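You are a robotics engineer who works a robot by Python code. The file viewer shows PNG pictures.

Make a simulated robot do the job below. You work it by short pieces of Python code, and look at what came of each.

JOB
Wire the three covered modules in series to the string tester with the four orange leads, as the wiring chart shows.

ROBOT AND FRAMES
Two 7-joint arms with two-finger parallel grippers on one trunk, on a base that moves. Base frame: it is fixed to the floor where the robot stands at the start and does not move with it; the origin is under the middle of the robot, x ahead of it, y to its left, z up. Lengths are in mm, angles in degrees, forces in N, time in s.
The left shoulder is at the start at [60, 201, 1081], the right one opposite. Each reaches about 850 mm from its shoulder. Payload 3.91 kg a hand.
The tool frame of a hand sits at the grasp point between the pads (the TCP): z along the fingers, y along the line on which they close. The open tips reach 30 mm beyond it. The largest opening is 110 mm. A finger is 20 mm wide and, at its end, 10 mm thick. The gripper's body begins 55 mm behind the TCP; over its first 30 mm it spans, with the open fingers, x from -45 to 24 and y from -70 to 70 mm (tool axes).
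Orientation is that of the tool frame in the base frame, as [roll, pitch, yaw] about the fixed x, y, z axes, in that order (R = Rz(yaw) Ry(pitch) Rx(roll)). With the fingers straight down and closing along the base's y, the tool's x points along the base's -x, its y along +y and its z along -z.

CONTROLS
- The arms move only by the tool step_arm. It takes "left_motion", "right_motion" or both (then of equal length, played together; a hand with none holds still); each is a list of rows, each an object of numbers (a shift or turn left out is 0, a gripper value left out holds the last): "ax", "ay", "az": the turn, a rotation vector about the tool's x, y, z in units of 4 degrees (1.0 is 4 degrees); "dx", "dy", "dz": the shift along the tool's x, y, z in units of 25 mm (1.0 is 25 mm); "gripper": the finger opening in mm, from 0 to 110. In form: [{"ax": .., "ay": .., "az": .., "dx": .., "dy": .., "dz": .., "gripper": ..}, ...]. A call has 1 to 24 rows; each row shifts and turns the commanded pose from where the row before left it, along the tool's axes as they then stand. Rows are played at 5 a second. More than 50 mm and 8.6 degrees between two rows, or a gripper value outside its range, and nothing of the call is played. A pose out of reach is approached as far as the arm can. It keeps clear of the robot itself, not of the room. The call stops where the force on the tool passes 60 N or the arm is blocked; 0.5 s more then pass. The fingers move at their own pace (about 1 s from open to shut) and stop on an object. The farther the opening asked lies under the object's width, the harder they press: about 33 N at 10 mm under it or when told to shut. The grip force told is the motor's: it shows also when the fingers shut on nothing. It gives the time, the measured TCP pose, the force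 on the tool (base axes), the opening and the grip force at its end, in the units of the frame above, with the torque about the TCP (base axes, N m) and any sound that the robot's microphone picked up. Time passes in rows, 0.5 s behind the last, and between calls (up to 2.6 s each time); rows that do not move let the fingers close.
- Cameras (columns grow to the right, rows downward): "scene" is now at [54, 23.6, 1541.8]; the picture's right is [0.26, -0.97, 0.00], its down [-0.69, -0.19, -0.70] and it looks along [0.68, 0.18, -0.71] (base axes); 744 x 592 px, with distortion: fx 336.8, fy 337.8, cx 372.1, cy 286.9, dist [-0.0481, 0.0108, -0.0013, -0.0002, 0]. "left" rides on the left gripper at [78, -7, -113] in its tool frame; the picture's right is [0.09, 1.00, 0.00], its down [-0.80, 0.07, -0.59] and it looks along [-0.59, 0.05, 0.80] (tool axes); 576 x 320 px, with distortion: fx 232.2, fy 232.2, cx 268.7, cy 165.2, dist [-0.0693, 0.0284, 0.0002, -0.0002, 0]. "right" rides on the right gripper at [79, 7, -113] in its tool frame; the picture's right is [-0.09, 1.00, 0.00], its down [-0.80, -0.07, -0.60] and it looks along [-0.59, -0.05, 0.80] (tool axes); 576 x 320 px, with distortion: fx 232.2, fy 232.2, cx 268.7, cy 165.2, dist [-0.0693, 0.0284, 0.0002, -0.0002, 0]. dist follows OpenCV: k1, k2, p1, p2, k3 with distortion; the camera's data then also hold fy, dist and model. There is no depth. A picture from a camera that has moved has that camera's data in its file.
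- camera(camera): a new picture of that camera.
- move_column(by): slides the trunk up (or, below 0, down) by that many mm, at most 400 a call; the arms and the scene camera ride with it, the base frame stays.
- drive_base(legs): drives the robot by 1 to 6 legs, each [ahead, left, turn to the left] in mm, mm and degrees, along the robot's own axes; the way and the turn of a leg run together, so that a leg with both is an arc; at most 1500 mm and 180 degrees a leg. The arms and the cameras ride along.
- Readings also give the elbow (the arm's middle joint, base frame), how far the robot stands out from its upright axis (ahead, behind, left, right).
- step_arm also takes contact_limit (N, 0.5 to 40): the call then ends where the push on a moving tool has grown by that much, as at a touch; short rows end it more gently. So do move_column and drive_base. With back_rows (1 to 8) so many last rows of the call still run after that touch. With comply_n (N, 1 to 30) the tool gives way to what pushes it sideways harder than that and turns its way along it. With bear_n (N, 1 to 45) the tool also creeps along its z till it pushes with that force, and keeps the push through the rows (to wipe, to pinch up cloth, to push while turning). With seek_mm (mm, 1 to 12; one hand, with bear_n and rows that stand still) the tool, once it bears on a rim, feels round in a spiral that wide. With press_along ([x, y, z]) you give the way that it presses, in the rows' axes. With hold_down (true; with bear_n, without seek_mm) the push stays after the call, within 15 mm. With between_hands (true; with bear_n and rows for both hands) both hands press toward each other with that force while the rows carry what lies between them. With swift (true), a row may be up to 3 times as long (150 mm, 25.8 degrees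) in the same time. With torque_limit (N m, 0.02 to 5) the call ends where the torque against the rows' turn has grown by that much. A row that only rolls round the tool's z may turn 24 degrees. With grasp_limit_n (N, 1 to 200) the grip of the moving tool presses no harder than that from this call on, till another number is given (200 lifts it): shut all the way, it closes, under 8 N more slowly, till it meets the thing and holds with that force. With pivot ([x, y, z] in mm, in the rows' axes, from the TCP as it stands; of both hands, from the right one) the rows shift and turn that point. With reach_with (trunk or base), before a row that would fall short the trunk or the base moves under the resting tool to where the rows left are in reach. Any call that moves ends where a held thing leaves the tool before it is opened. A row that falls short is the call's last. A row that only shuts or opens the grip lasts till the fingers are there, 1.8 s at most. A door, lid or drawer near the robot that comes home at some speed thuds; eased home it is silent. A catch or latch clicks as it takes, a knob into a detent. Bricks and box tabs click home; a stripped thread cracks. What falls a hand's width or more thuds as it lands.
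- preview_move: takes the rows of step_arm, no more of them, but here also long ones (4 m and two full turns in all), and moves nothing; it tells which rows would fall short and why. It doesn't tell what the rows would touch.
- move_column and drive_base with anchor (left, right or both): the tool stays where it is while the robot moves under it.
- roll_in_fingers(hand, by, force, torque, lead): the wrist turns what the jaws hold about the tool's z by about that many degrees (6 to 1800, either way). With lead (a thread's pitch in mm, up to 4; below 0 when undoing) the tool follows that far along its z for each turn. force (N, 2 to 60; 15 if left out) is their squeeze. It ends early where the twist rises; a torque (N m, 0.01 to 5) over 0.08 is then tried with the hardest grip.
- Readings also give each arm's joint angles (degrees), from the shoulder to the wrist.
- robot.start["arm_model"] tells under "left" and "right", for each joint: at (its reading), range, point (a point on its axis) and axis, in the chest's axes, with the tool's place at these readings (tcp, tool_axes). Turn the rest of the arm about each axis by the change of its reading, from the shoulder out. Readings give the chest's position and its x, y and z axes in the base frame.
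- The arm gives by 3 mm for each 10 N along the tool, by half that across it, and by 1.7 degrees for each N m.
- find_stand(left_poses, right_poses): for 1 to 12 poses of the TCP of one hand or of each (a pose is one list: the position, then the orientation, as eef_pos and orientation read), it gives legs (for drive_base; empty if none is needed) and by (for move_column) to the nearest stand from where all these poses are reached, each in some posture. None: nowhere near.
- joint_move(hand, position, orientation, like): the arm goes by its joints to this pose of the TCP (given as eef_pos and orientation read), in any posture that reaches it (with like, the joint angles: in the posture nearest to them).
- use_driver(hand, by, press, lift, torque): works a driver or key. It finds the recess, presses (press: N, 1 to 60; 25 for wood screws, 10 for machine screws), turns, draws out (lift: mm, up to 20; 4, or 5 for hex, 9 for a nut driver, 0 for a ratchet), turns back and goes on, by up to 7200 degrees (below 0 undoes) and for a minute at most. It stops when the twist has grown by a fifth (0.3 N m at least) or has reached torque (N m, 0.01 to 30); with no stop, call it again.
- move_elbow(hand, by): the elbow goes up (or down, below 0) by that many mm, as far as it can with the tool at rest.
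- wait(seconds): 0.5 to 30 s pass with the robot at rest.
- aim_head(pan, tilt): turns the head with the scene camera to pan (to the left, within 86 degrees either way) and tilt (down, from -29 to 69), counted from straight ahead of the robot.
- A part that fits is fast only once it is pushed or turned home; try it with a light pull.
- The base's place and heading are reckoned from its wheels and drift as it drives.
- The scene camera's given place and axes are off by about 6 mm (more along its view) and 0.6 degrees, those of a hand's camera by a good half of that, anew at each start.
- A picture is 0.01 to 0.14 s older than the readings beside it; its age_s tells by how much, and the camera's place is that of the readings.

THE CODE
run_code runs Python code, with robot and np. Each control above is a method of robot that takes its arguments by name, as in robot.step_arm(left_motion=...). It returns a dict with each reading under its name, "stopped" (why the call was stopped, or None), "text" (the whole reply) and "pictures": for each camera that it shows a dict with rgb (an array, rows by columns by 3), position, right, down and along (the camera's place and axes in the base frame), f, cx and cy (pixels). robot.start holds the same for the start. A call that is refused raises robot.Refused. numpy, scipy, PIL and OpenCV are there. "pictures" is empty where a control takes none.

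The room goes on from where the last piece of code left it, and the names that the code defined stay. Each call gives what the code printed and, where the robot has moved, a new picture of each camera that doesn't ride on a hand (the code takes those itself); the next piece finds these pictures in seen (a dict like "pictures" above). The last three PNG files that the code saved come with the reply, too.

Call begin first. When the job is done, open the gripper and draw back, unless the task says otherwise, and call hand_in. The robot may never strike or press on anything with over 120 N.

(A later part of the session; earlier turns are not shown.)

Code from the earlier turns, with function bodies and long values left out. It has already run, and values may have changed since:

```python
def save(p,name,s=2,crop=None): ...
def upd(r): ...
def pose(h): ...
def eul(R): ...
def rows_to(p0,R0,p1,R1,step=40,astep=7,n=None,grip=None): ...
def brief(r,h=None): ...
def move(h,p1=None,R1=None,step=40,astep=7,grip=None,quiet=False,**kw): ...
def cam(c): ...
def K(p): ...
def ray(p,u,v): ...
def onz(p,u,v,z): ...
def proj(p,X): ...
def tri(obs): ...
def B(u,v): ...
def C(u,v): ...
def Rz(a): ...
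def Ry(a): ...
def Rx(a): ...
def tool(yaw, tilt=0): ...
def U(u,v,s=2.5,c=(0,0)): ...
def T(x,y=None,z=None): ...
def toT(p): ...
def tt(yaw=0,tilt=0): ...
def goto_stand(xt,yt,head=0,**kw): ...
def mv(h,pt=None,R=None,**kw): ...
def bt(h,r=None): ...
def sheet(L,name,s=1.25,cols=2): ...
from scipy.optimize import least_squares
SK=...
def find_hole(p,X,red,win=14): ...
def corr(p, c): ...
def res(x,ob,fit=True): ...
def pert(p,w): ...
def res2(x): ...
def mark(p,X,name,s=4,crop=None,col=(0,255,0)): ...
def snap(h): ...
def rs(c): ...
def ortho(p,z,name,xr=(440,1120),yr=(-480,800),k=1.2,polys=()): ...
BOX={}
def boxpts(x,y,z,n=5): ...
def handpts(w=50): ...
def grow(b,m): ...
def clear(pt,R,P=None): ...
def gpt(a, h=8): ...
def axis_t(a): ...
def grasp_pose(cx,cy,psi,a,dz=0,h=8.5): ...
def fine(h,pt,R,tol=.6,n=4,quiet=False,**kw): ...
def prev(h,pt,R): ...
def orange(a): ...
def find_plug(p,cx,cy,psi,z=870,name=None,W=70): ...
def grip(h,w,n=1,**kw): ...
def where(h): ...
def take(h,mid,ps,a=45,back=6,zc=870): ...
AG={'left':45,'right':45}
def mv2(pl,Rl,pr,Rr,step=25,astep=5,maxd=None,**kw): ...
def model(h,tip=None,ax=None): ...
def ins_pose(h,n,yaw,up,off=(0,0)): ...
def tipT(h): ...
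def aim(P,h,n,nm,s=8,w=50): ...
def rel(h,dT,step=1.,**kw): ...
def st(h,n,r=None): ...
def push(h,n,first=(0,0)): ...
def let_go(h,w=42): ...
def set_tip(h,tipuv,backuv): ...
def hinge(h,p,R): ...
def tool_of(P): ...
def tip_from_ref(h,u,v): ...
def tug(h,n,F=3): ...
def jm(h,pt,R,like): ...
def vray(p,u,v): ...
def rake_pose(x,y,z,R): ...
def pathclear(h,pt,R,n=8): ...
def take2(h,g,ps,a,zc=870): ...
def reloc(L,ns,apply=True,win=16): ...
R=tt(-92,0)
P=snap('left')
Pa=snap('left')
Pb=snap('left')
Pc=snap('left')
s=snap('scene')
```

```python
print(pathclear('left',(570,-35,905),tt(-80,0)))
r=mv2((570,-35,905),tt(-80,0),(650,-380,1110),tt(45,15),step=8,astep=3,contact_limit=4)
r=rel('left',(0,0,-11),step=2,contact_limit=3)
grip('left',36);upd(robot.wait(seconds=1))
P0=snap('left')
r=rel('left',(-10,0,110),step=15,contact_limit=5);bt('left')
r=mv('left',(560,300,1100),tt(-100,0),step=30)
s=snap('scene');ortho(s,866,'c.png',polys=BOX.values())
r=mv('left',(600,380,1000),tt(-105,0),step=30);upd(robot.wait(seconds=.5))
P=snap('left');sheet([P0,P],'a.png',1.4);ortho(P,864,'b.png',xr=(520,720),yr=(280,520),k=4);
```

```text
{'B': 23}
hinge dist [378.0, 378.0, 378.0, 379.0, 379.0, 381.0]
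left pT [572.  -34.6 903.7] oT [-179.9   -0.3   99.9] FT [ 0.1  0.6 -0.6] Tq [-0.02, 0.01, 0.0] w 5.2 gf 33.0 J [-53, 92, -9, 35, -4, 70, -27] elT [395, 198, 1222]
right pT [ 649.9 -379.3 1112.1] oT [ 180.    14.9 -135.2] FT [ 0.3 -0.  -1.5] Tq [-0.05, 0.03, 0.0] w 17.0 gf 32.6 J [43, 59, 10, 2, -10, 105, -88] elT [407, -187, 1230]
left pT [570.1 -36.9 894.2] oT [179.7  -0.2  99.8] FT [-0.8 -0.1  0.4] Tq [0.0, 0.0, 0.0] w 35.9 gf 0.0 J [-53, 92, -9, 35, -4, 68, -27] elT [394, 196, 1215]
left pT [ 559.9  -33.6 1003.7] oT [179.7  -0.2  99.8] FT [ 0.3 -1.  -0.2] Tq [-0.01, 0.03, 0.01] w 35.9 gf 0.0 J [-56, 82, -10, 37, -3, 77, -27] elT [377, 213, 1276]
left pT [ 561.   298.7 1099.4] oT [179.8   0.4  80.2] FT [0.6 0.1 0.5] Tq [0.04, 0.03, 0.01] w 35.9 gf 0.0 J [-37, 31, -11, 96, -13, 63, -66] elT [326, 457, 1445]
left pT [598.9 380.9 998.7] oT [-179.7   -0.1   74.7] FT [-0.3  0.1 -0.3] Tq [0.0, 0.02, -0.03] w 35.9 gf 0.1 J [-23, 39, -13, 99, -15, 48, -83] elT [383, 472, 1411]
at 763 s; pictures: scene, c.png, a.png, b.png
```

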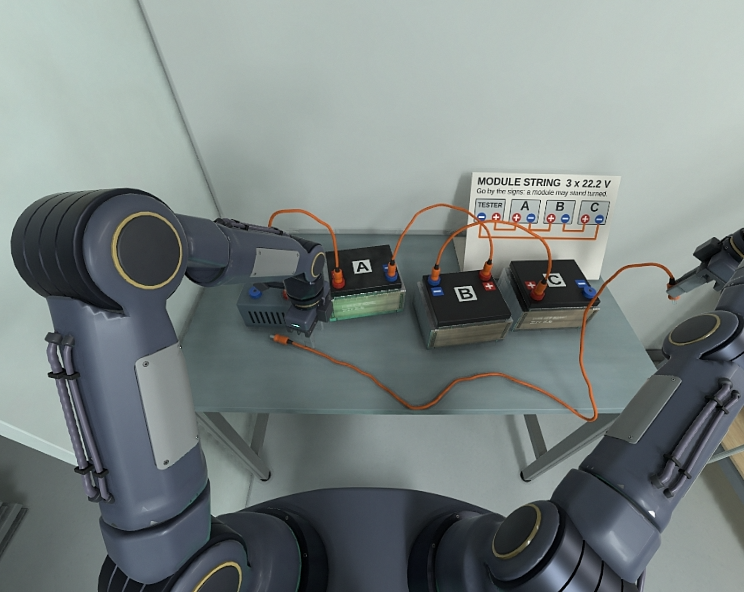

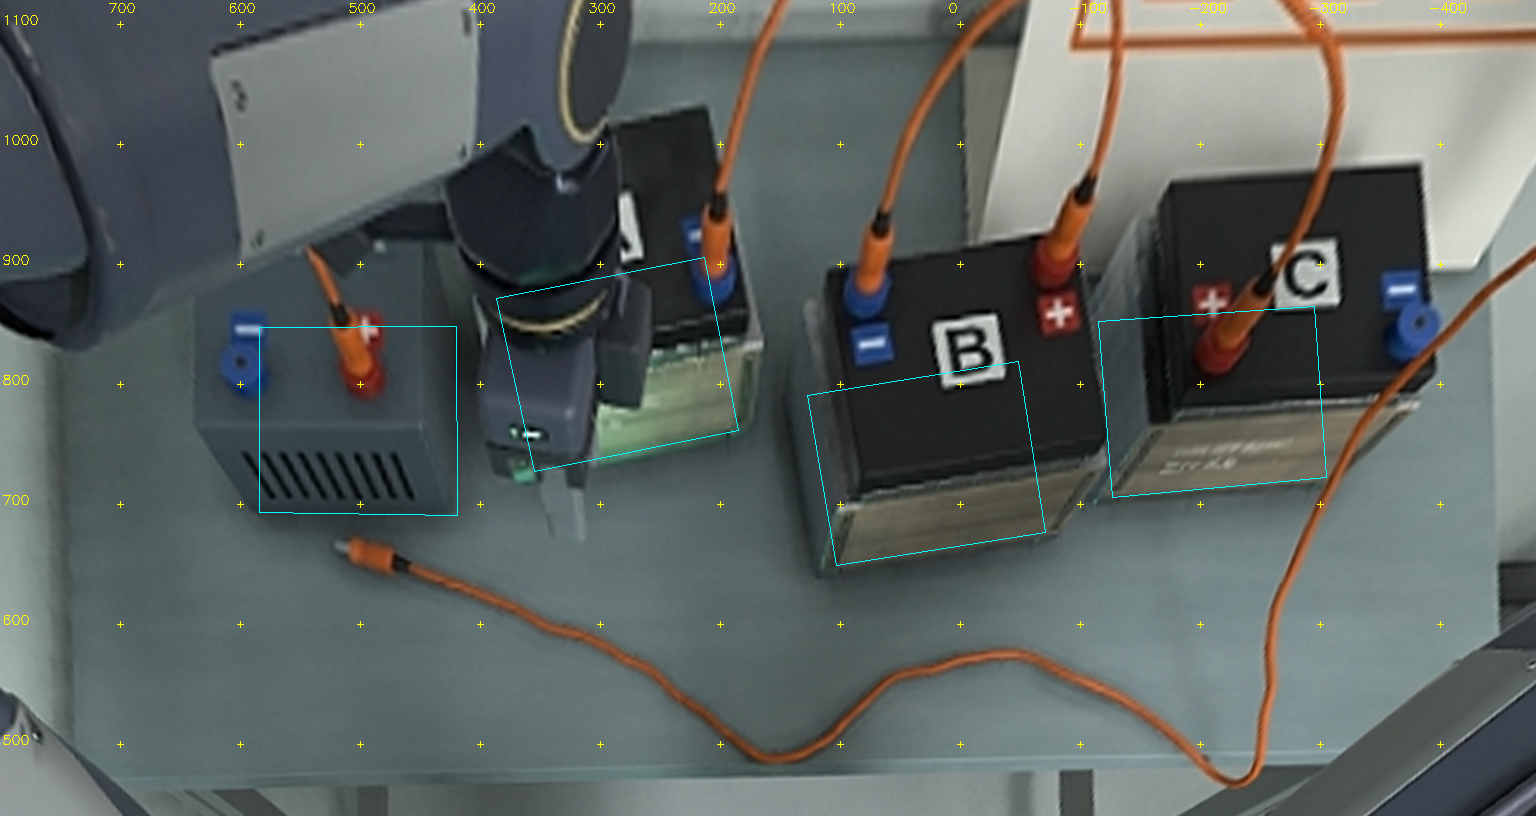

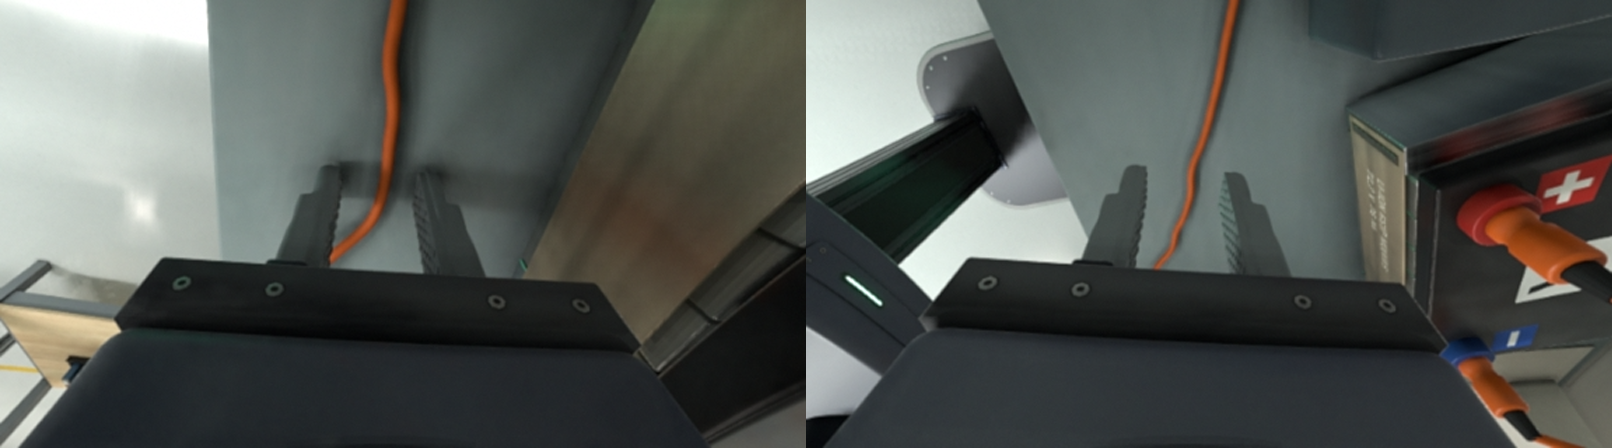

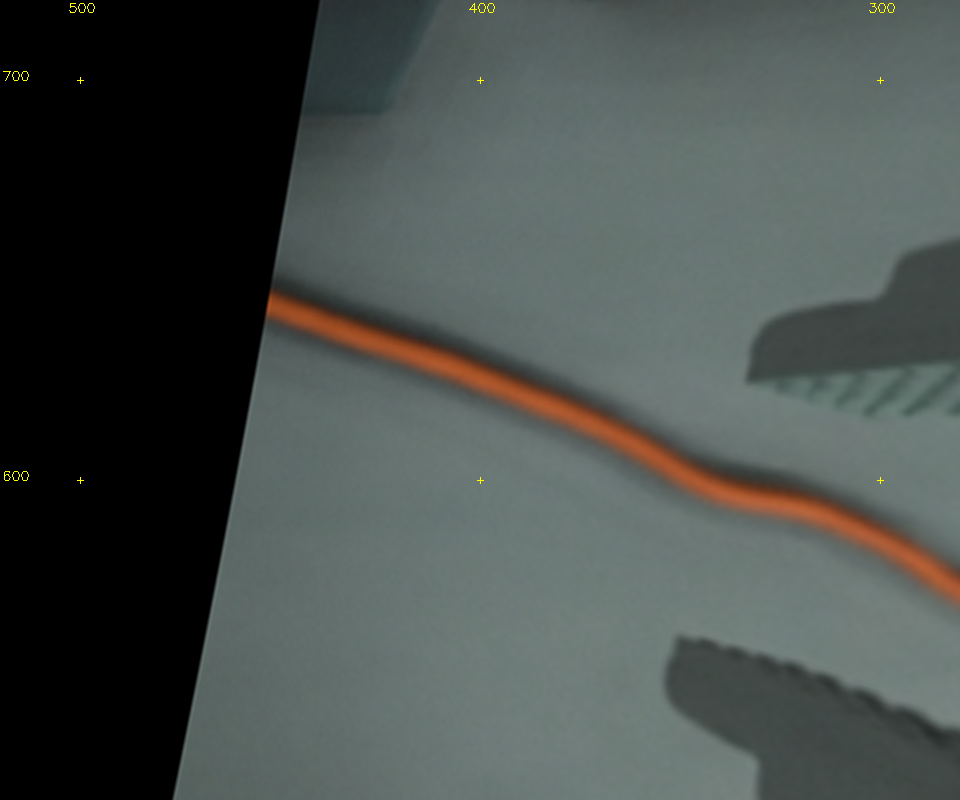

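```python
r=mv('right',(630,-345,1100),tt(45,15),step=15)
R=tt(-110,0);print(clear((624,394,891),R))
r=mv('left',(624,394,905),R,step=12,contact_limit=5);fine('left',(624,394,902),R,tol=1.5,n=2)
r=rel('left',(0,0,-16),step=1,contact_limit=3);bt('left')
r=rel('left',(0,0,.7));grip('left',0);r=upd(robot.wait(seconds=.5));bt('left')
r=rel('left',(0,0,22),step=10,contact_limit=5)
r=mv('left',(580,410,915),tt(-100,0),step=8,astep=3,contact_limit=4)
r=mv('left',(570,480,912),tt(-97,0),step=8,astep=3,contact_limit=4)
r=rel('left',(0,0,-18),step=3,contact_limit=3)
grip('left',30);upd(robot.wait(seconds=1))
r=rel('left',(0,0,70),step=15,contact_limit=5)
r=mv('left',(560,540,1010),tt(-95,-35),step=25,grip=44)
upd(robot.wait(seconds=.5));P=snap('left');save(P,'a.png',2.5)
s=snap('scene');ortho(s,866,'c.png',polys=BOX.values());
```

```text
right pT [ 630.  -346.7 1101. ] oT [ 179.9   15.3 -135.2] FT [-0.   0.3 -0.6] Tq [-0.01, 0.02, 0.02] w 17.0 gf 33.2 J [45, 41, 8, 40, -5, 85, -86] elT [351, -181, 1320]
{'T': 23, 'A': 27}
left pT [625.4 393.5 907.2] oT [179.6   0.2  70. ] FT [ 0.4  0.2 -0.1] Tq [0.03, -0.04, -0.01] w 35.9 gf 0.1 J [-15, 51, -12, 95, -18, 37, -89] elT [444, 464, 1361]
left pT [623.5 393.9 901.8] oT [179.9   0.   70.2] FT [ 0.1 -0.3  0.4] Tq [-0.03, -0.0, 0.0] w 35.9 gf 0.1 J [-15, 52, -12, 96, -18, 37, -88] elT [446, 466, 1357]
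left pT [622.3 394.1 890.8] oT [179.9   0.   70.2] FT [ 0.7 -0.   0.8] Tq [0.02, -0.01, 0.01] w 35.9 gf 0.0 J [-14, 53, -12, 95, -18, 36, -88] elT [451, 461, 1351]
STOPPED stopped in row 14 (left hand): the force on the tool changed by as much as was asked; the commanded pose now lies on the row's line, as far along as the tool got
left pT [622.2 394.9 890.8] oT [179.9   0.   70.2] FT [-0.6  0.6  0. ] Tq [0.02, 0.01, 0.02] w 5.3 gf 33.2 J [-14, 53, -12, 95, -18, 36, -88] elT [449, 462, 1350]
left pT [622.2 395.  890.7] oT [179.9   0.   70.2] FT [0.1 0.2 0.7] Tq [-0.02, -0.01, 0.0] w 5.3 gf 33.5 J [-14, 53, -12, 95, -18, 36, -88] elT [449, 462, 1350]
left pT [578.4 410.3 914.5] oT [-179.9   -0.3   79.5] FT [0.4 0.4 0. ] Tq [-0.01, -0.02, 0.02] w 5.3 gf 32.7 J [-18, 46, -15, 106, -17, 33, -80] elT [418, 469, 1382]
left pT [571.  479.1 911.1] oT [180.    0.3  83.1] FT [-0.2  0.8 -0.1] Tq [0.0, 0.01, 0.0] w 5.3 gf 33.0 J [-8, 42, -16, 108, -18, 31, -86] elT [410, 514, 1384]
left pT [570.1 479.1 893.5] oT [180.    0.2  83.1] FT [ 0.1 -0.3  0.3] Tq [-0.0, -0.02, 0.0] w 30.1 gf 0.0 J [-7, 45, -16, 107, -18, 29, -86] elT [424, 510, 1372]
left pT [ 561.   540.1 1009.2] oT [180.  -34.9  85. ] FT [-0.3  0.8 -0.7] Tq [-0.03, 0.02, 0.0] w 44.1 gf 0.0 J [-39, 40, -41, 112, -44, 46, -57] elT [361, 417, 1424]
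at 792 s; pictures: scene, a.png, c.png
```

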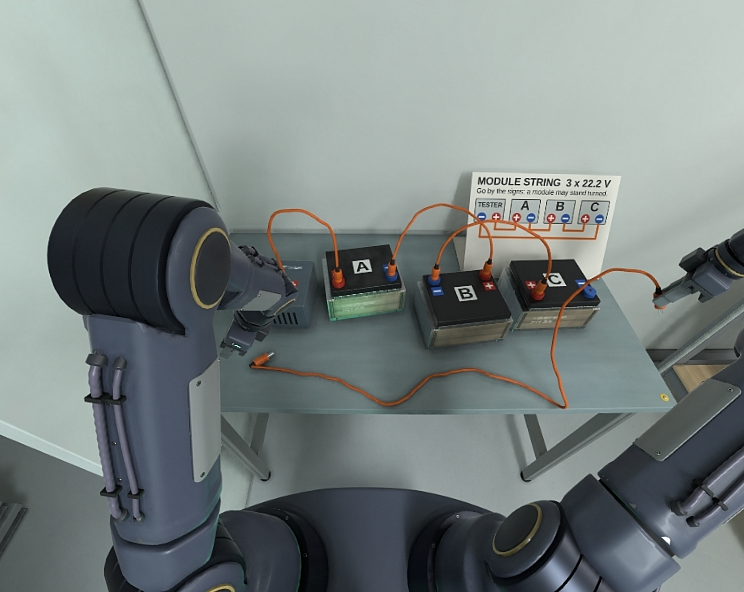

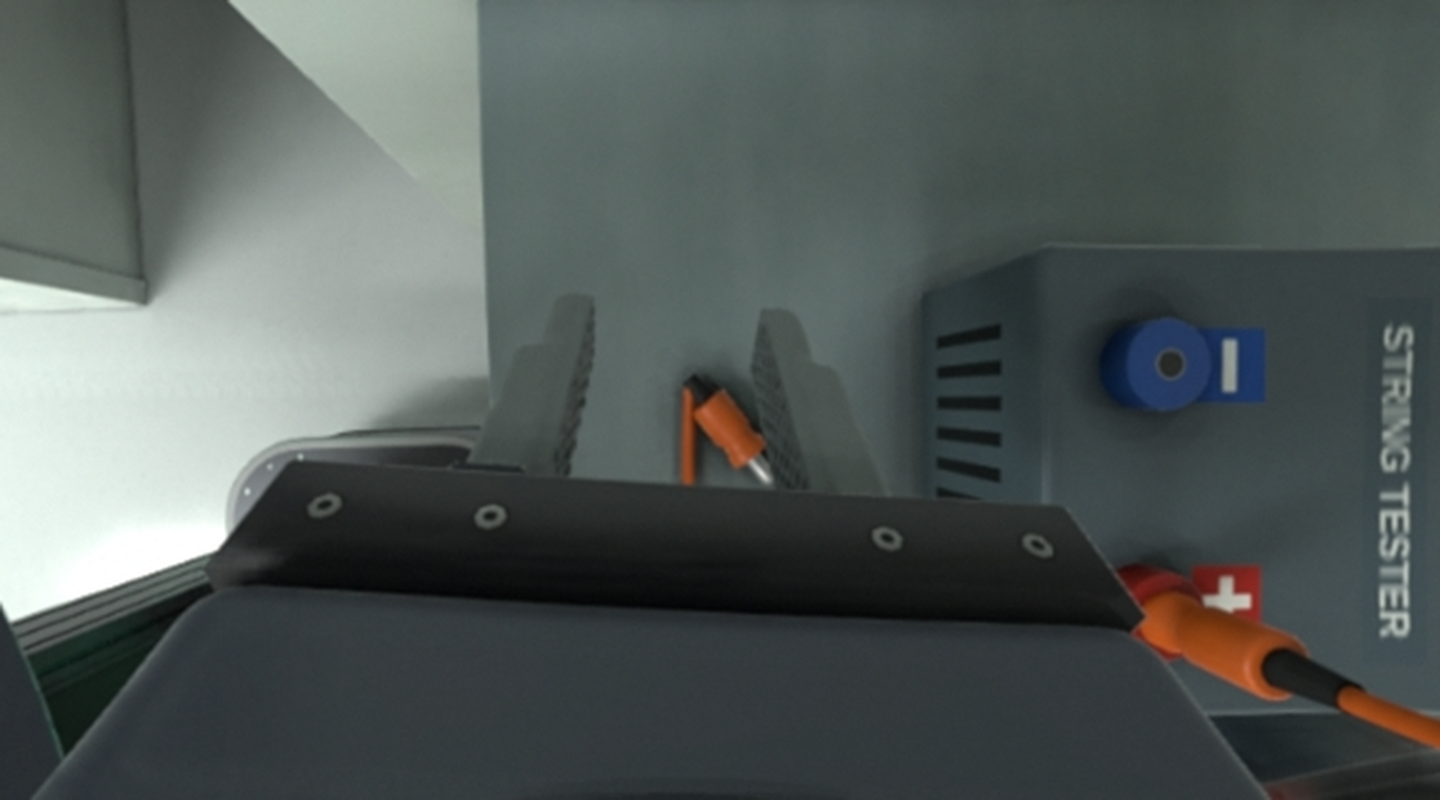

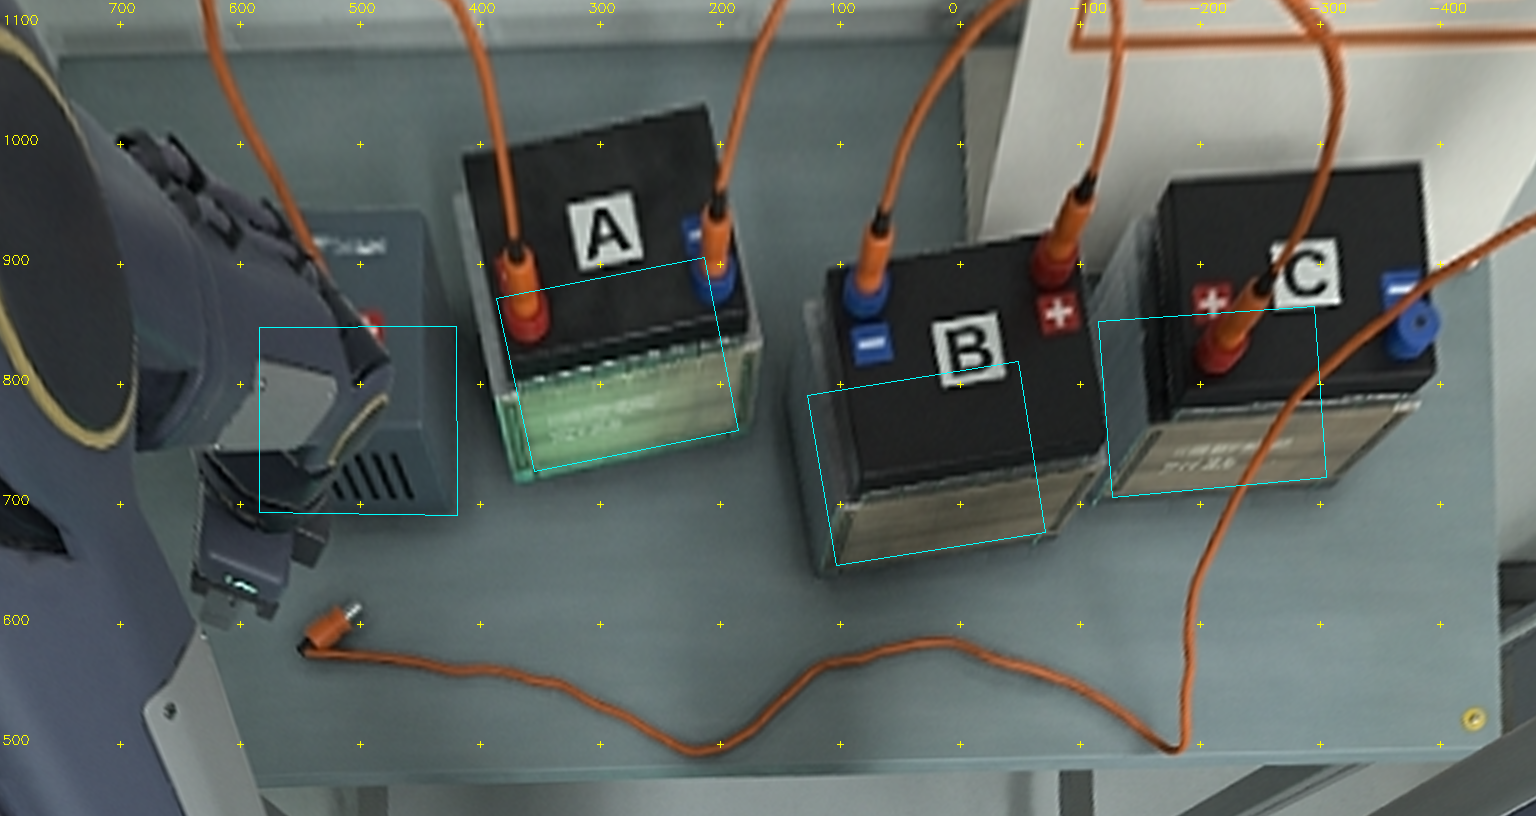

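```python
R=tt(-97,0)
r=mv('left',(565,450,980),R,step=25,grip=36);upd(robot.wait(seconds=.5))
P=snap('left');ortho(P,864,'b.png',xr=(500,660),yr=(380,580),k=4)
r=mv('left',(566,450,903),R,step=12,contact_limit=5)
r=rel('left',(0,0,-18),step=1,contact_limit=3);bt('left')
r=rel('left',(0,0,.7));grip('left',0);r=upd(robot.wait(seconds=.5));bt('left')
r=rel('left',(0,0,5),step=5,contact_limit=5)
r=rel('left',(-22,-30,0),step=4,contact_limit=4)
r=rel('left',(5,-60,0),step=4,contact_limit=4);bt('left')
r=rel('left',(0,0,-3),step=3,contact_limit=3)
grip('left',30);upd(robot.wait(seconds=1))
r=rel('left',(0,0,70),step=15,contact_limit=5)
r=mv('left',(545,470,1000),tt(-110,-35),step=25,grip=44)
upd(robot.wait(seconds=.5));P=snap('left');save(P,'a.png',2.5);ortho(P,870,'c.png',xr=(480,720),yr=(380,620),k=4);
```

```text
left pT [565.4 450.  979.7] oT [179.7   0.1  83.3] FT [0.1 0.4 0.2] Tq [0.01, 0.01, 0.02] w 36.2 gf 0.1 J [-17, 33, -17, 109, -17, 41, -82] elT [364, 503, 1420]
left pT [565.3 449.8 903.3] oT [179.9  -0.1  82.9] FT [0.1 0.5 0.4] Tq [0.0, 0.01, -0.01] w 36.2 gf 0.0 J [-13, 44, -17, 109, -18, 29, -82] elT [414, 491, 1382]
left pT [566.2 451.  890.5] oT [180.   -0.1  82.9] FT [-0.8 -1.   2.1] Tq [-0.01, 0.02, 0.05] w 36.2 gf 0.1 J [-12, 46, -16, 109, -18, 27, -81] elT [426, 490, 1372]
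STOPPED stopped in row 16 (left hand): the force on the tool changed by as much as was asked; the commanded pose now lies on the row's line, as far along as the tool got
left pT [565.6 450.7 890.4] oT [-179.9   -0.2   82.9] FT [-0.9 -0.3  0.1] Tq [0.03, 0.0, 0.0] w 5.0 gf 32.8 J [-12, 46, -16, 109, -18, 27, -81] elT [425, 491, 1372]
left pT [565.6 450.6 890.4] oT [-179.9   -0.2   82.9] FT [-1.   0.2 -0.4] Tq [0.0, 0.01, 0.0] w 5.0 gf 32.7 J [-12, 46, -16, 109, -18, 27, -81] elT [425, 491, 1372]
left pT [548.7 358.9 894.9] oT [-179.9   -0.2   82.8] FT [-0.3 -0.7 -0.7] Tq [0.01, 0.01, -0.01] w 5.0 gf 33.0 J [-25, 50, -16, 110, -16, 27, -69] elT [420, 427, 1380]
left pT [549.9 359.7 892.7] oT [-179.8   -0.2   82.9] FT [-0.1 -0.1  0.6] Tq [0.0, 0.07, 0.02] w 30.0 gf 0.0 J [-25, 50, -16, 110, -16, 27, -69] elT [424, 427, 1376]
left pT [ 546.4  470.7 1000.4] oT [-179.9  -34.9   69.8] FT [ 0.1 -1.   0. ] Tq [0.0, 0.07, -0.01] w 44.0 gf 0.0 J [-50, 42, -40, 118, -47, 40, -56] elT [335, 378, 1431]
at 817 s; pictures: scene, b.png, a.png, c.png
```

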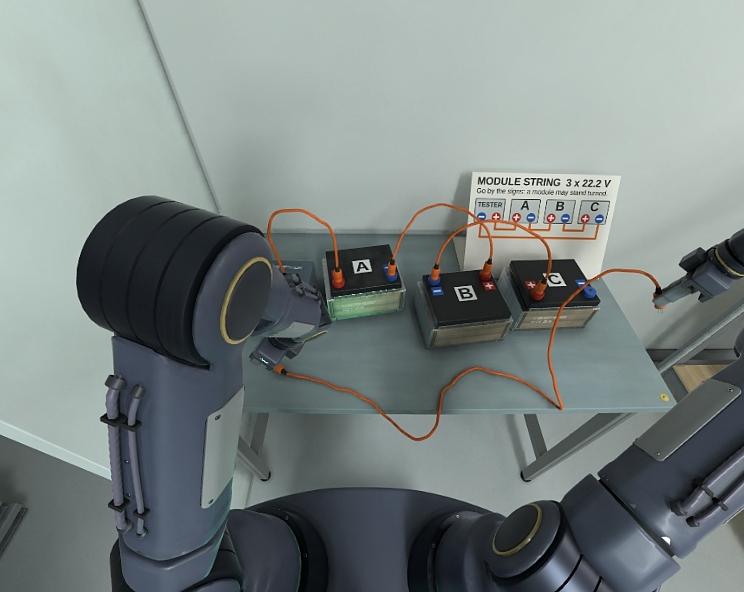

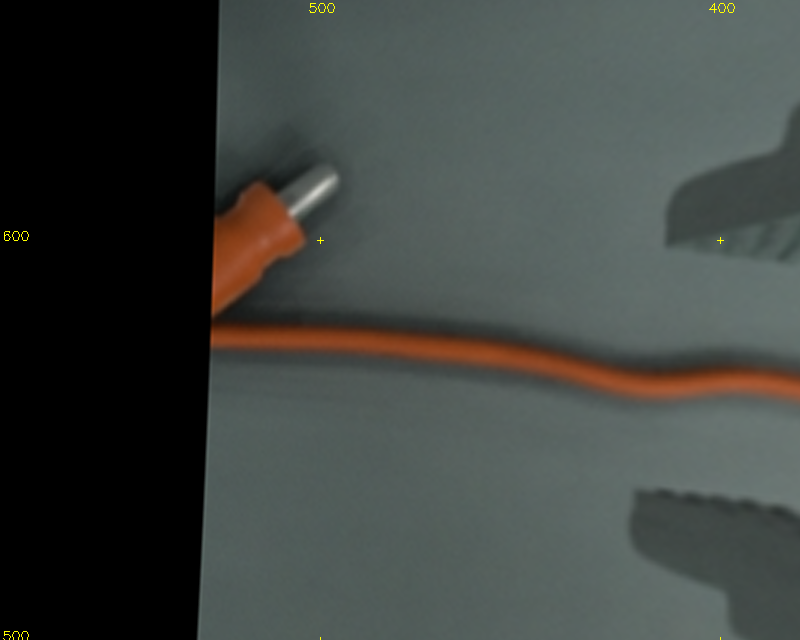

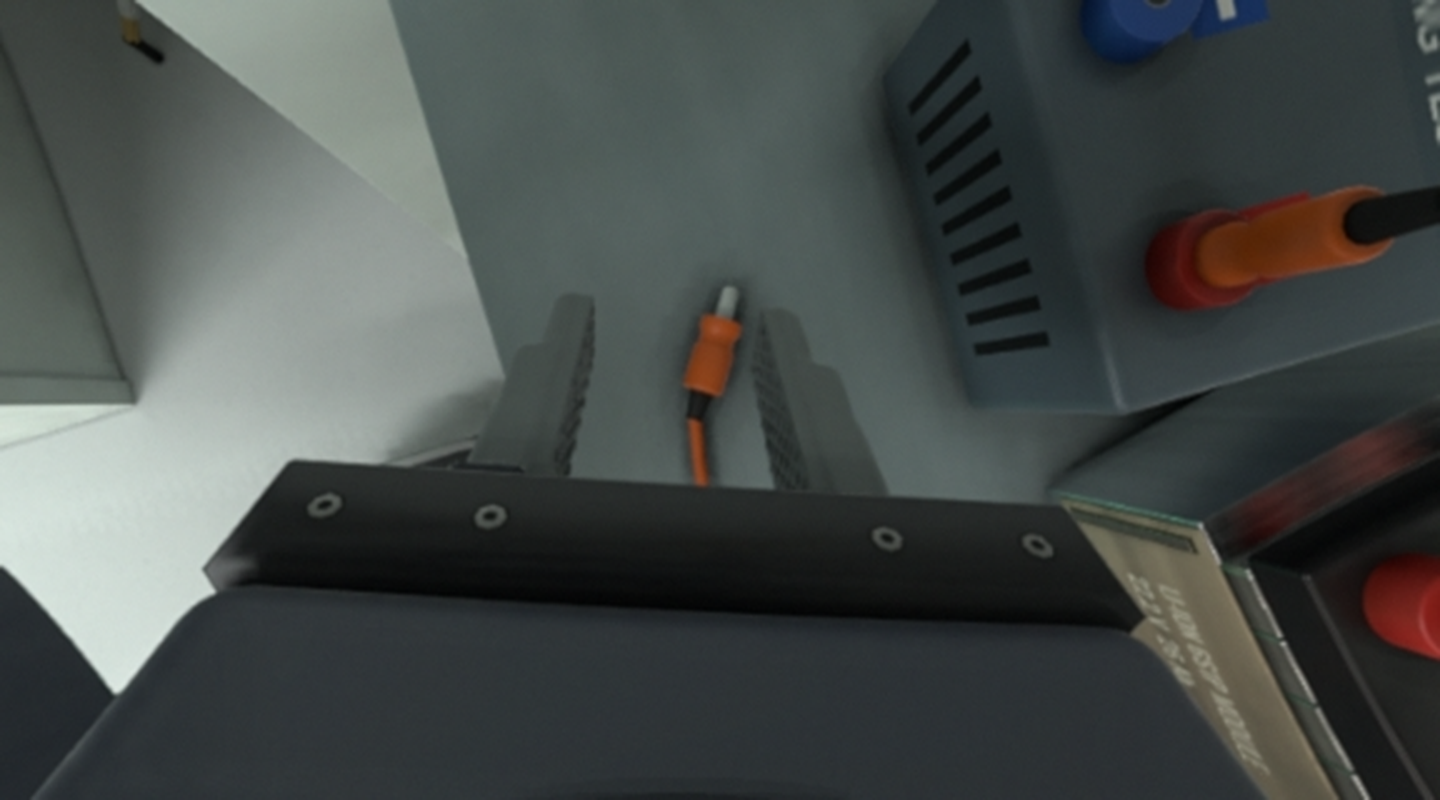

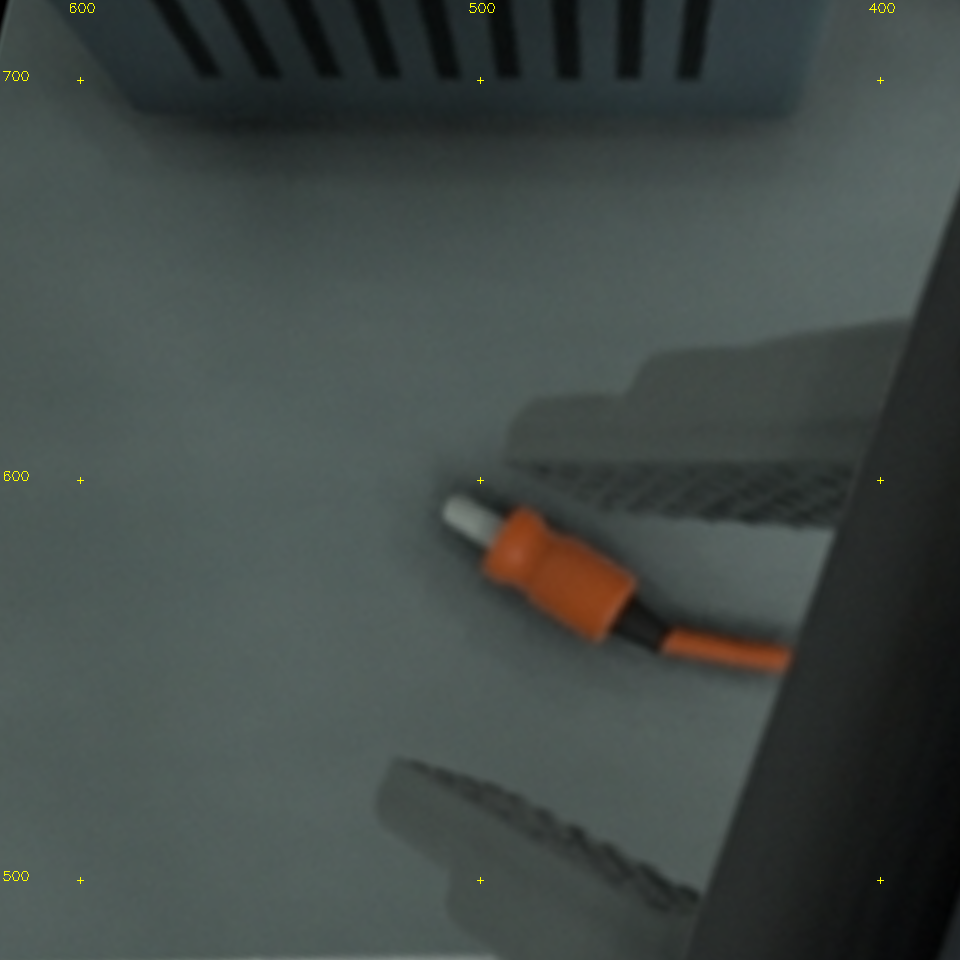

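```python
mid,d,ps=find_plug(P,577,480,57)
AG['left']=40
g=mid-7*d;pt,R=grasp_pose(*g,ps,40,55);print(pathclear('left',pt,R))
r=mv('left',pt,R,step=20,astep=4);fine('left',pt,R,tol=1,n=2)
P=snap('left');mid,d,ps=find_plug(P,*mid,ps)
P=take('left',mid,ps,a=40,back=7)
```

```text
plug mid [576.5 480.4] psi 57.2 len 35.1 wid 18.1
{}
left pT [566.9 464.6 947.1] oT [179.8 -39.6  57.2] FT [ 0.3  0.2 -0.3] Tq [-0.06, -0.02, -0.04] w 44.0 gf 0.1 J [-54, 59, -47, 121, -61, 21, -44] elT [360, 298, 1378]
left pT [565.6 465.9 946. ] oT [-179.6  -40.1   57. ] FT [-0.2  0.1  0.4] Tq [0.04, -0.02, -0.01] w 44.0 gf 0.0 J [-54, 59, -47, 120, -61, 22, -44] elT [362, 296, 1381]
plug mid [576.6 480.1] psi 57.3 len 35.5 wid 18.2
clear {'tab': 44}
left pT [566.8 464.5 906.1] oT [179.6 -40.1  57.5] FT [-0.8  0.4  0. ] Tq [0.0, 0.02, 0.03] w 44.0 gf 0.1 J [-54, 70, -49, 119, -62, 14, -35] elT [373, 254, 1335]
plug mid [576.9 481.3] psi 57.6 len 35.3 wid 17.5
left pT [565.2 466.2 889.4] oT [180.  -40.1  57.3] FT [ 1.1 -0.8  0.6] Tq [0.05, 0.03, 0.02] w 44.2 gf 0.0 J [-54, 74, -50, 118, -63, 11, -32] elT [380, 236, 1315]
STOPPED stopped in row 8 (left hand): the force on the tool changed by as much as was asked; the commanded pose now lies on the row's line, as far along as the tool got
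corner z 860.0
left pT [567.3 466.1 891. ] oT [-179.8  -40.2   57.2] FT [-0.1 -0.7  0.1] Tq [-0.01, 0.02, -0.01] w 17.8 gf 33.0 J [-54, 74, -50, 118, -63, 12, -33] elT [379, 244, 1316]
left pT [567.3 466.  891. ] oT [-179.8  -40.2   57.2] FT [-0.4 -0.1 -0.3] Tq [-0.01, -0.02, 0.01] w 17.8 gf 32.6 J [-54, 74, -50, 118, -63, 12, -33] elT [379, 244, 1316]
at 836 s; pictures: scene, b.png, a.png
```

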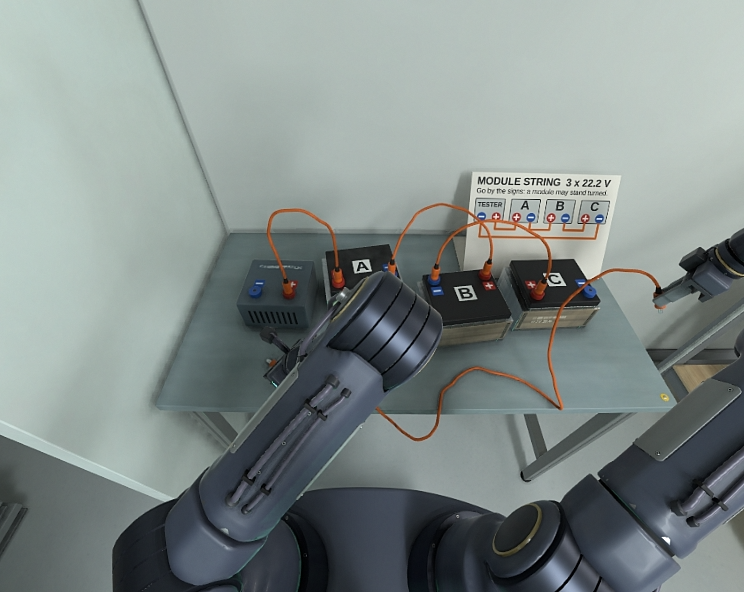

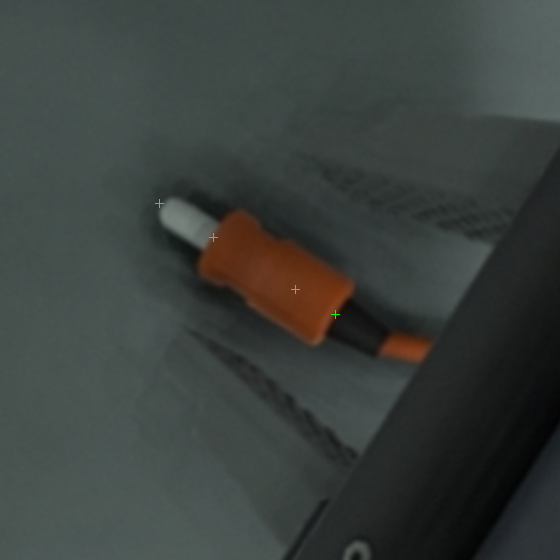

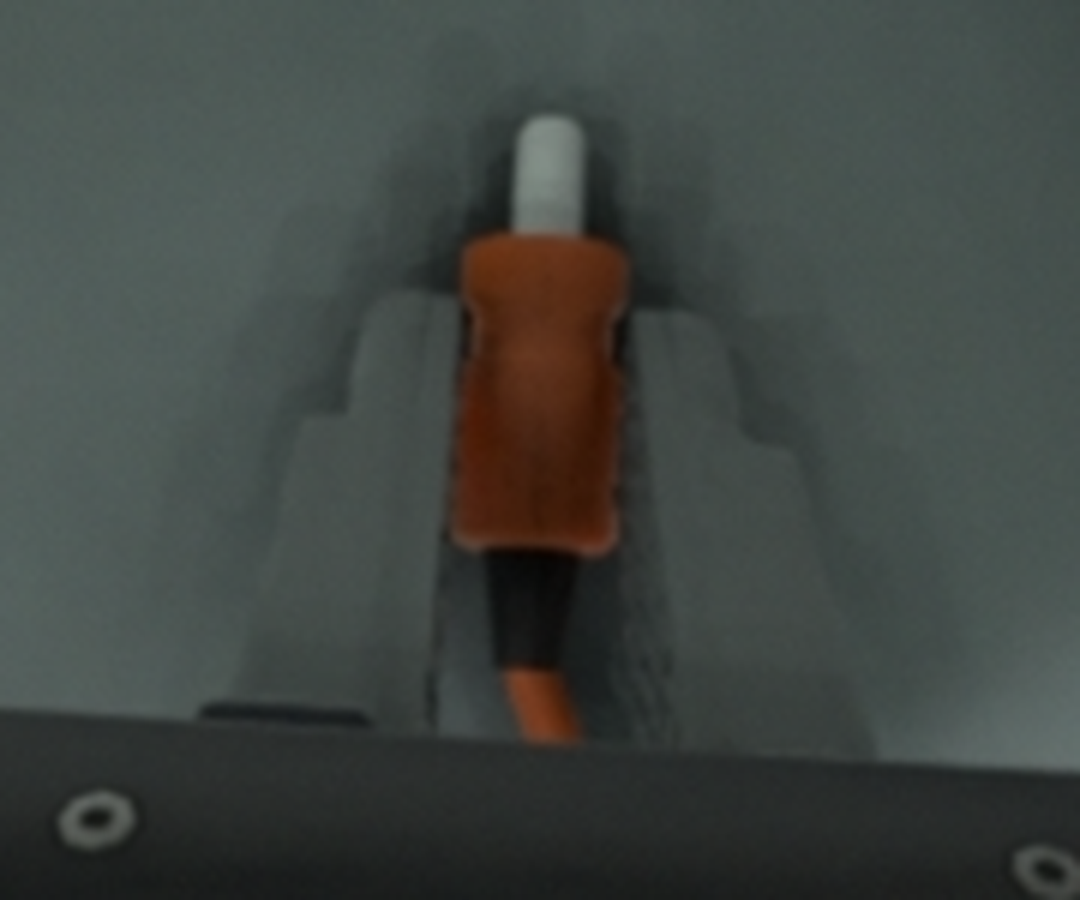

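```python
set_tip('left',(553,114),(535,548))
r=mv('left',(575,500,980),tt(-105,-30),step=15,astep=4,contact_limit=5)
r=mv('left',(590,540,1060),tt(-65,5),step=20,astep=5)
r=mv('left',(620,550,1085),tt(-35,35),step=20,astep=5)
r=goto_stand(130,135,0.9,anchor='both');bt('left');bt('right')
r=mv('right',(640,-320,1095),tt(30,35),step=20,astep=5)
s=snap('scene');ortho(s,866,'c.png',polys=BOX.values())
PL=snap('left');PR=snap('right');sheet([PL,PR],'a.png',1.5)
```

```text
left tip [25.3  0.4 47.8] back [-13.8   1.6  14.8] len 51.2 ang 40.2
left pT [574.7 502.  978. ] oT [179.7 -29.6  75.1] FT [-0.2  0.4  0. ] Tq [0.0, 0.0, 0.01] w 17.4 gf 32.9 J [-36, 42, -35, 112, -45, 39, -60] elT [370, 414, 1415]
left pT [ 588.7  539.3 1060.6] oT [179.7   4.9 115.1] FT [ 0.5 -0.3  0.2] Tq [0.02, 0.01, 0.03] w 17.4 gf 33.0 J [-12, 24, -24, 98, -7, 55, -72] elT [316, 537, 1437]
left pT [ 620.9  549.6 1084.2] oT [-179.8   34.8  144.9] FT [-0.1 -0.1 -0.1] Tq [-0.02, -0.01, 0.03] w 17.4 gf 33.0 J [4, 16, -17, 106, 26, 36, -78] elT [276, 574, 1438]
stand [126.1 132.9   0. ] 9.9 None
left pT [ 621.9  548.6 1083.8] oT [-179.6   34.8  144.8] FT [ 0.2 -0.4 -1.1] Tq [0.01, 0.03, 0.03] w 17.4 gf 32.9 J [19, 21, -18, 91, 30, 51, -91] elT [296, 483, 1419]
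right pT [ 631.9 -346.3 1101.4] oT [ 179.9   15.3 -135.2] FT [ 0.8 -0.4  0.3] Tq [-0.04, 0.01, 0.01] w 17.0 gf 33.0 J [37, 28, 8, 69, -6, 70, -75] elT [319, -256, 1382]
right pT [ 639.3 -323.2 1096.3] oT [-180.    35.  -149.8] FT [-0.4 -0.4  0.5] Tq [-0.03, 0.04, 0.01] w 17.0 gf 32.9 J [47, 22, 14, 84, 14, 50, -77] elT [278, -259, 1398]
at 852 s; pictures: scene, c.png, a.png
```

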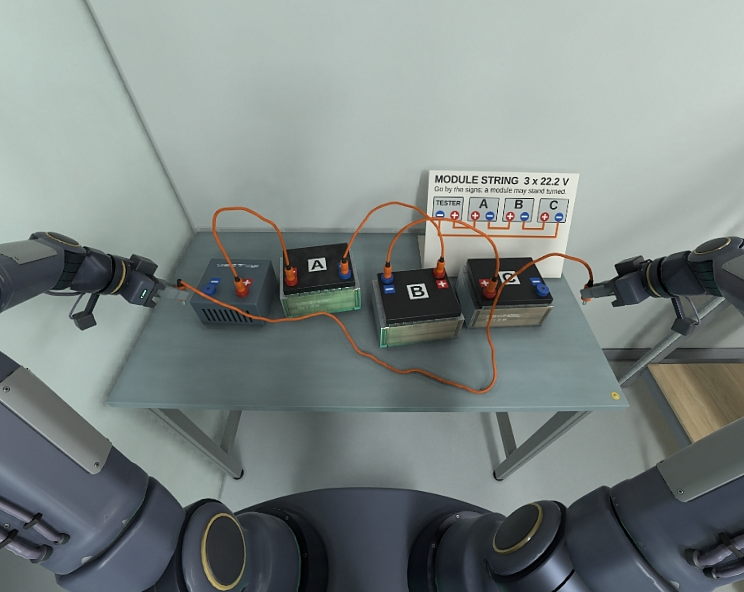

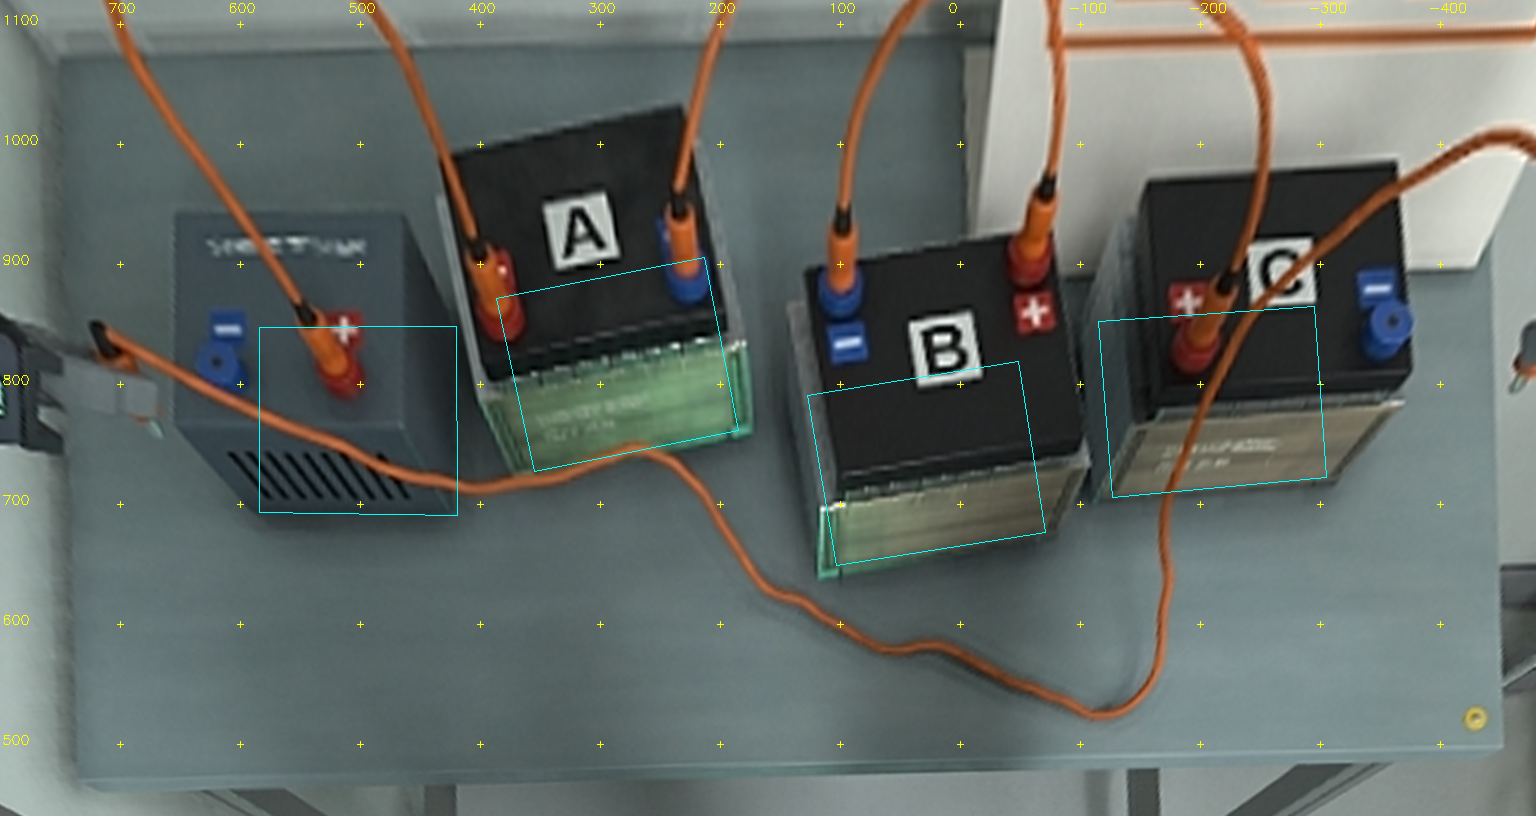

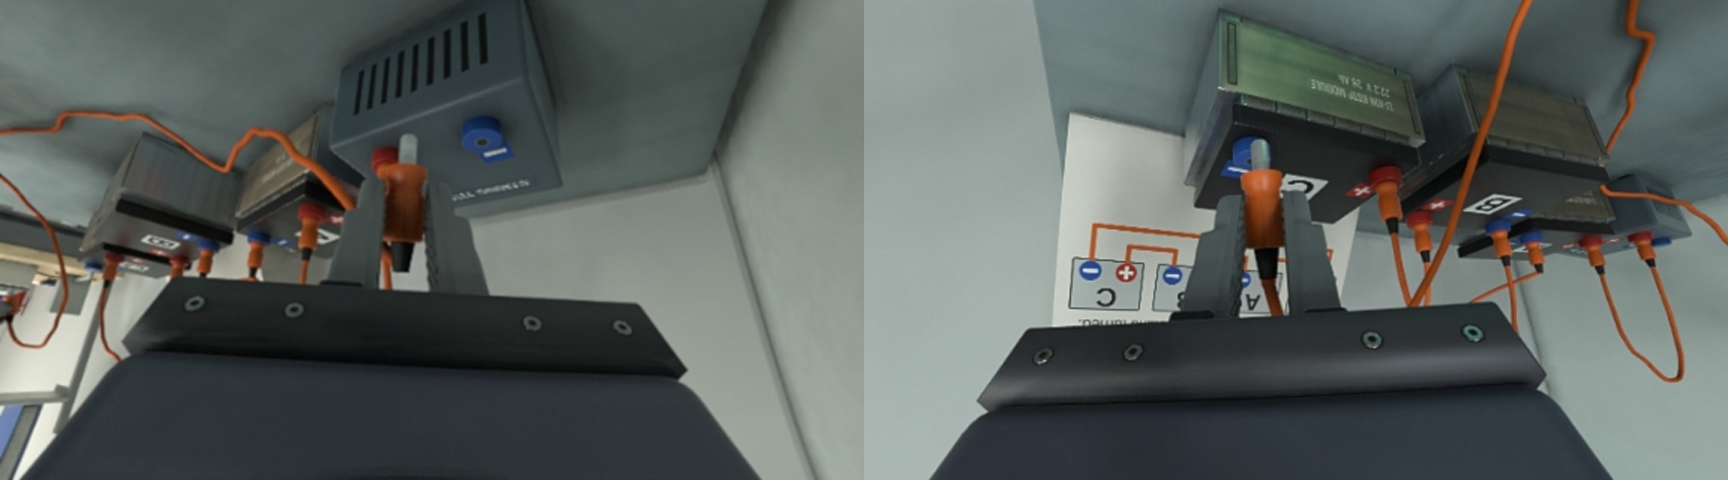

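```python
def refind(L,n,win=16):
    ob=[]
    for p in L:
        f=find_hole(p,SK[n],n[1]=='+',win=win)
        if f: ob.append((p,f[0],f[1]));print('  ',toT(onz(p,f[0],f[1],SK[n][2])))
    X0=SK[n].copy()
    o=least_squares(lambda x:np.r_[np.concatenate([proj(p,X0+x)[0]-[u,v] for p,u,v in ob]),x[2]*1.0],np.zeros(3),loss='soft_l1')
    print(n,len(ob),'shift',toT(o.x),'rms %.2f'%np.sqrt((o.fun**2).mean()));SK[n]=X0+o.x
LL=[];LR=[]
for (pl,yl,tl),(pr,yr,tr) in [(((670,560,1090),-35,20),((690,-300,1100),30,20)),(((675,590,1085),-20,25),((690,-325,1100),10,25)),(((670,585,1075),-5,30),((690,-320,1090),-10,30))]:
    mv2(pl,tt(yl,tl),pr,tt(yr,tr),step=15,astep=4);upd(robot.wait(seconds=.5));LL.append(snap('left'));LR.append(snap('right'))
refind(LL,'T-');refind(LR,'C-')
sheet([mark(p,[SK['T-' if p['h']=='left' else 'C-']],None,1) for q in zip(LL,LR) for p in q],'a.png',1.4)
```

```text
hinge dist [846.0, 843.0, 840.0, 838.0, 835.0, 833.0]
left pT [ 668.8  559.  1092.2] oT [-179.9   20.   145.1] FT [-0.9 -0.3 -0.1] Tq [0.01, -0.0, -0.02] w 17.4 gf 32.6 J [9, 31, -24, 73, 15, 61, -72] elT [352, 462, 1399]
right pT [ 689.4 -297.9 1098.4] oT [-179.7   20.1 -150. ] FT [ 0.2  0.1 -0.6] Tq [-0.04, -0.0, 0.0] w 17.0 gf 32.6 J [28, 30, 6, 70, -5, 60, -55] elT [342, -240, 1382]
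hinge dist [830.0, 844.0, 859.0, 873.0, 887.0, 902.0]
left pT [ 676.5  589.5 1086. ] oT [179.7  25.  159.8] FT [0.  0.1 0. ] Tq [0.0, 0.03, 0.01] w 17.4 gf 32.9 J [12, 30, -25, 76, 20, 52, -65] elT [348, 469, 1398]
right pT [ 691.7 -326.1 1100.7] oT [ 179.6   24.9 -170.3] FT [ 0.1 -0.1 -0.4] Tq [-0.04, 0.03, 0.0] w 17.0 gf 33.0 J [28, 27, 1, 74, -3, 50, -39] elT [327, -234, 1396]
hinge dist [903.0, 904.0, 905.0, 906.0, 906.0, 907.0]
left pT [ 668.6  584.9 1075.2] oT [-179.7   29.9  175. ] FT [ 0.1 -0.5 -0.8] Tq [0.01, 0.02, 0.03] w 17.4 gf 33.1 J [8, 27, -28, 86, 23, 38, -54] elT [334, 459, 1412]
right pT [ 688.3 -318.5 1091.9] oT [179.7  30.  170.4] FT [-0.1 -0.5 -0.3] Tq [0.0, 0.0, 0.03] w 17.0 gf 32.7 J [19, 24, -8, 85, -8, 34, -15] elT [317, -216, 1409]
   [725.8 547.2 973. ]
   [725.1 547.5 973. ]
   [723.8 547.  973. ]
T- 3 shift [ 0.8 -0.2 -0.2] rms 0.42
   [ 738.5 -278.7  988.2]
   [ 740.  -278.1  988.2]
C- 2 shift [-0.5 -0.9 -0. ] rms 0.37
at 858 s; pictures: scene, a.png
```

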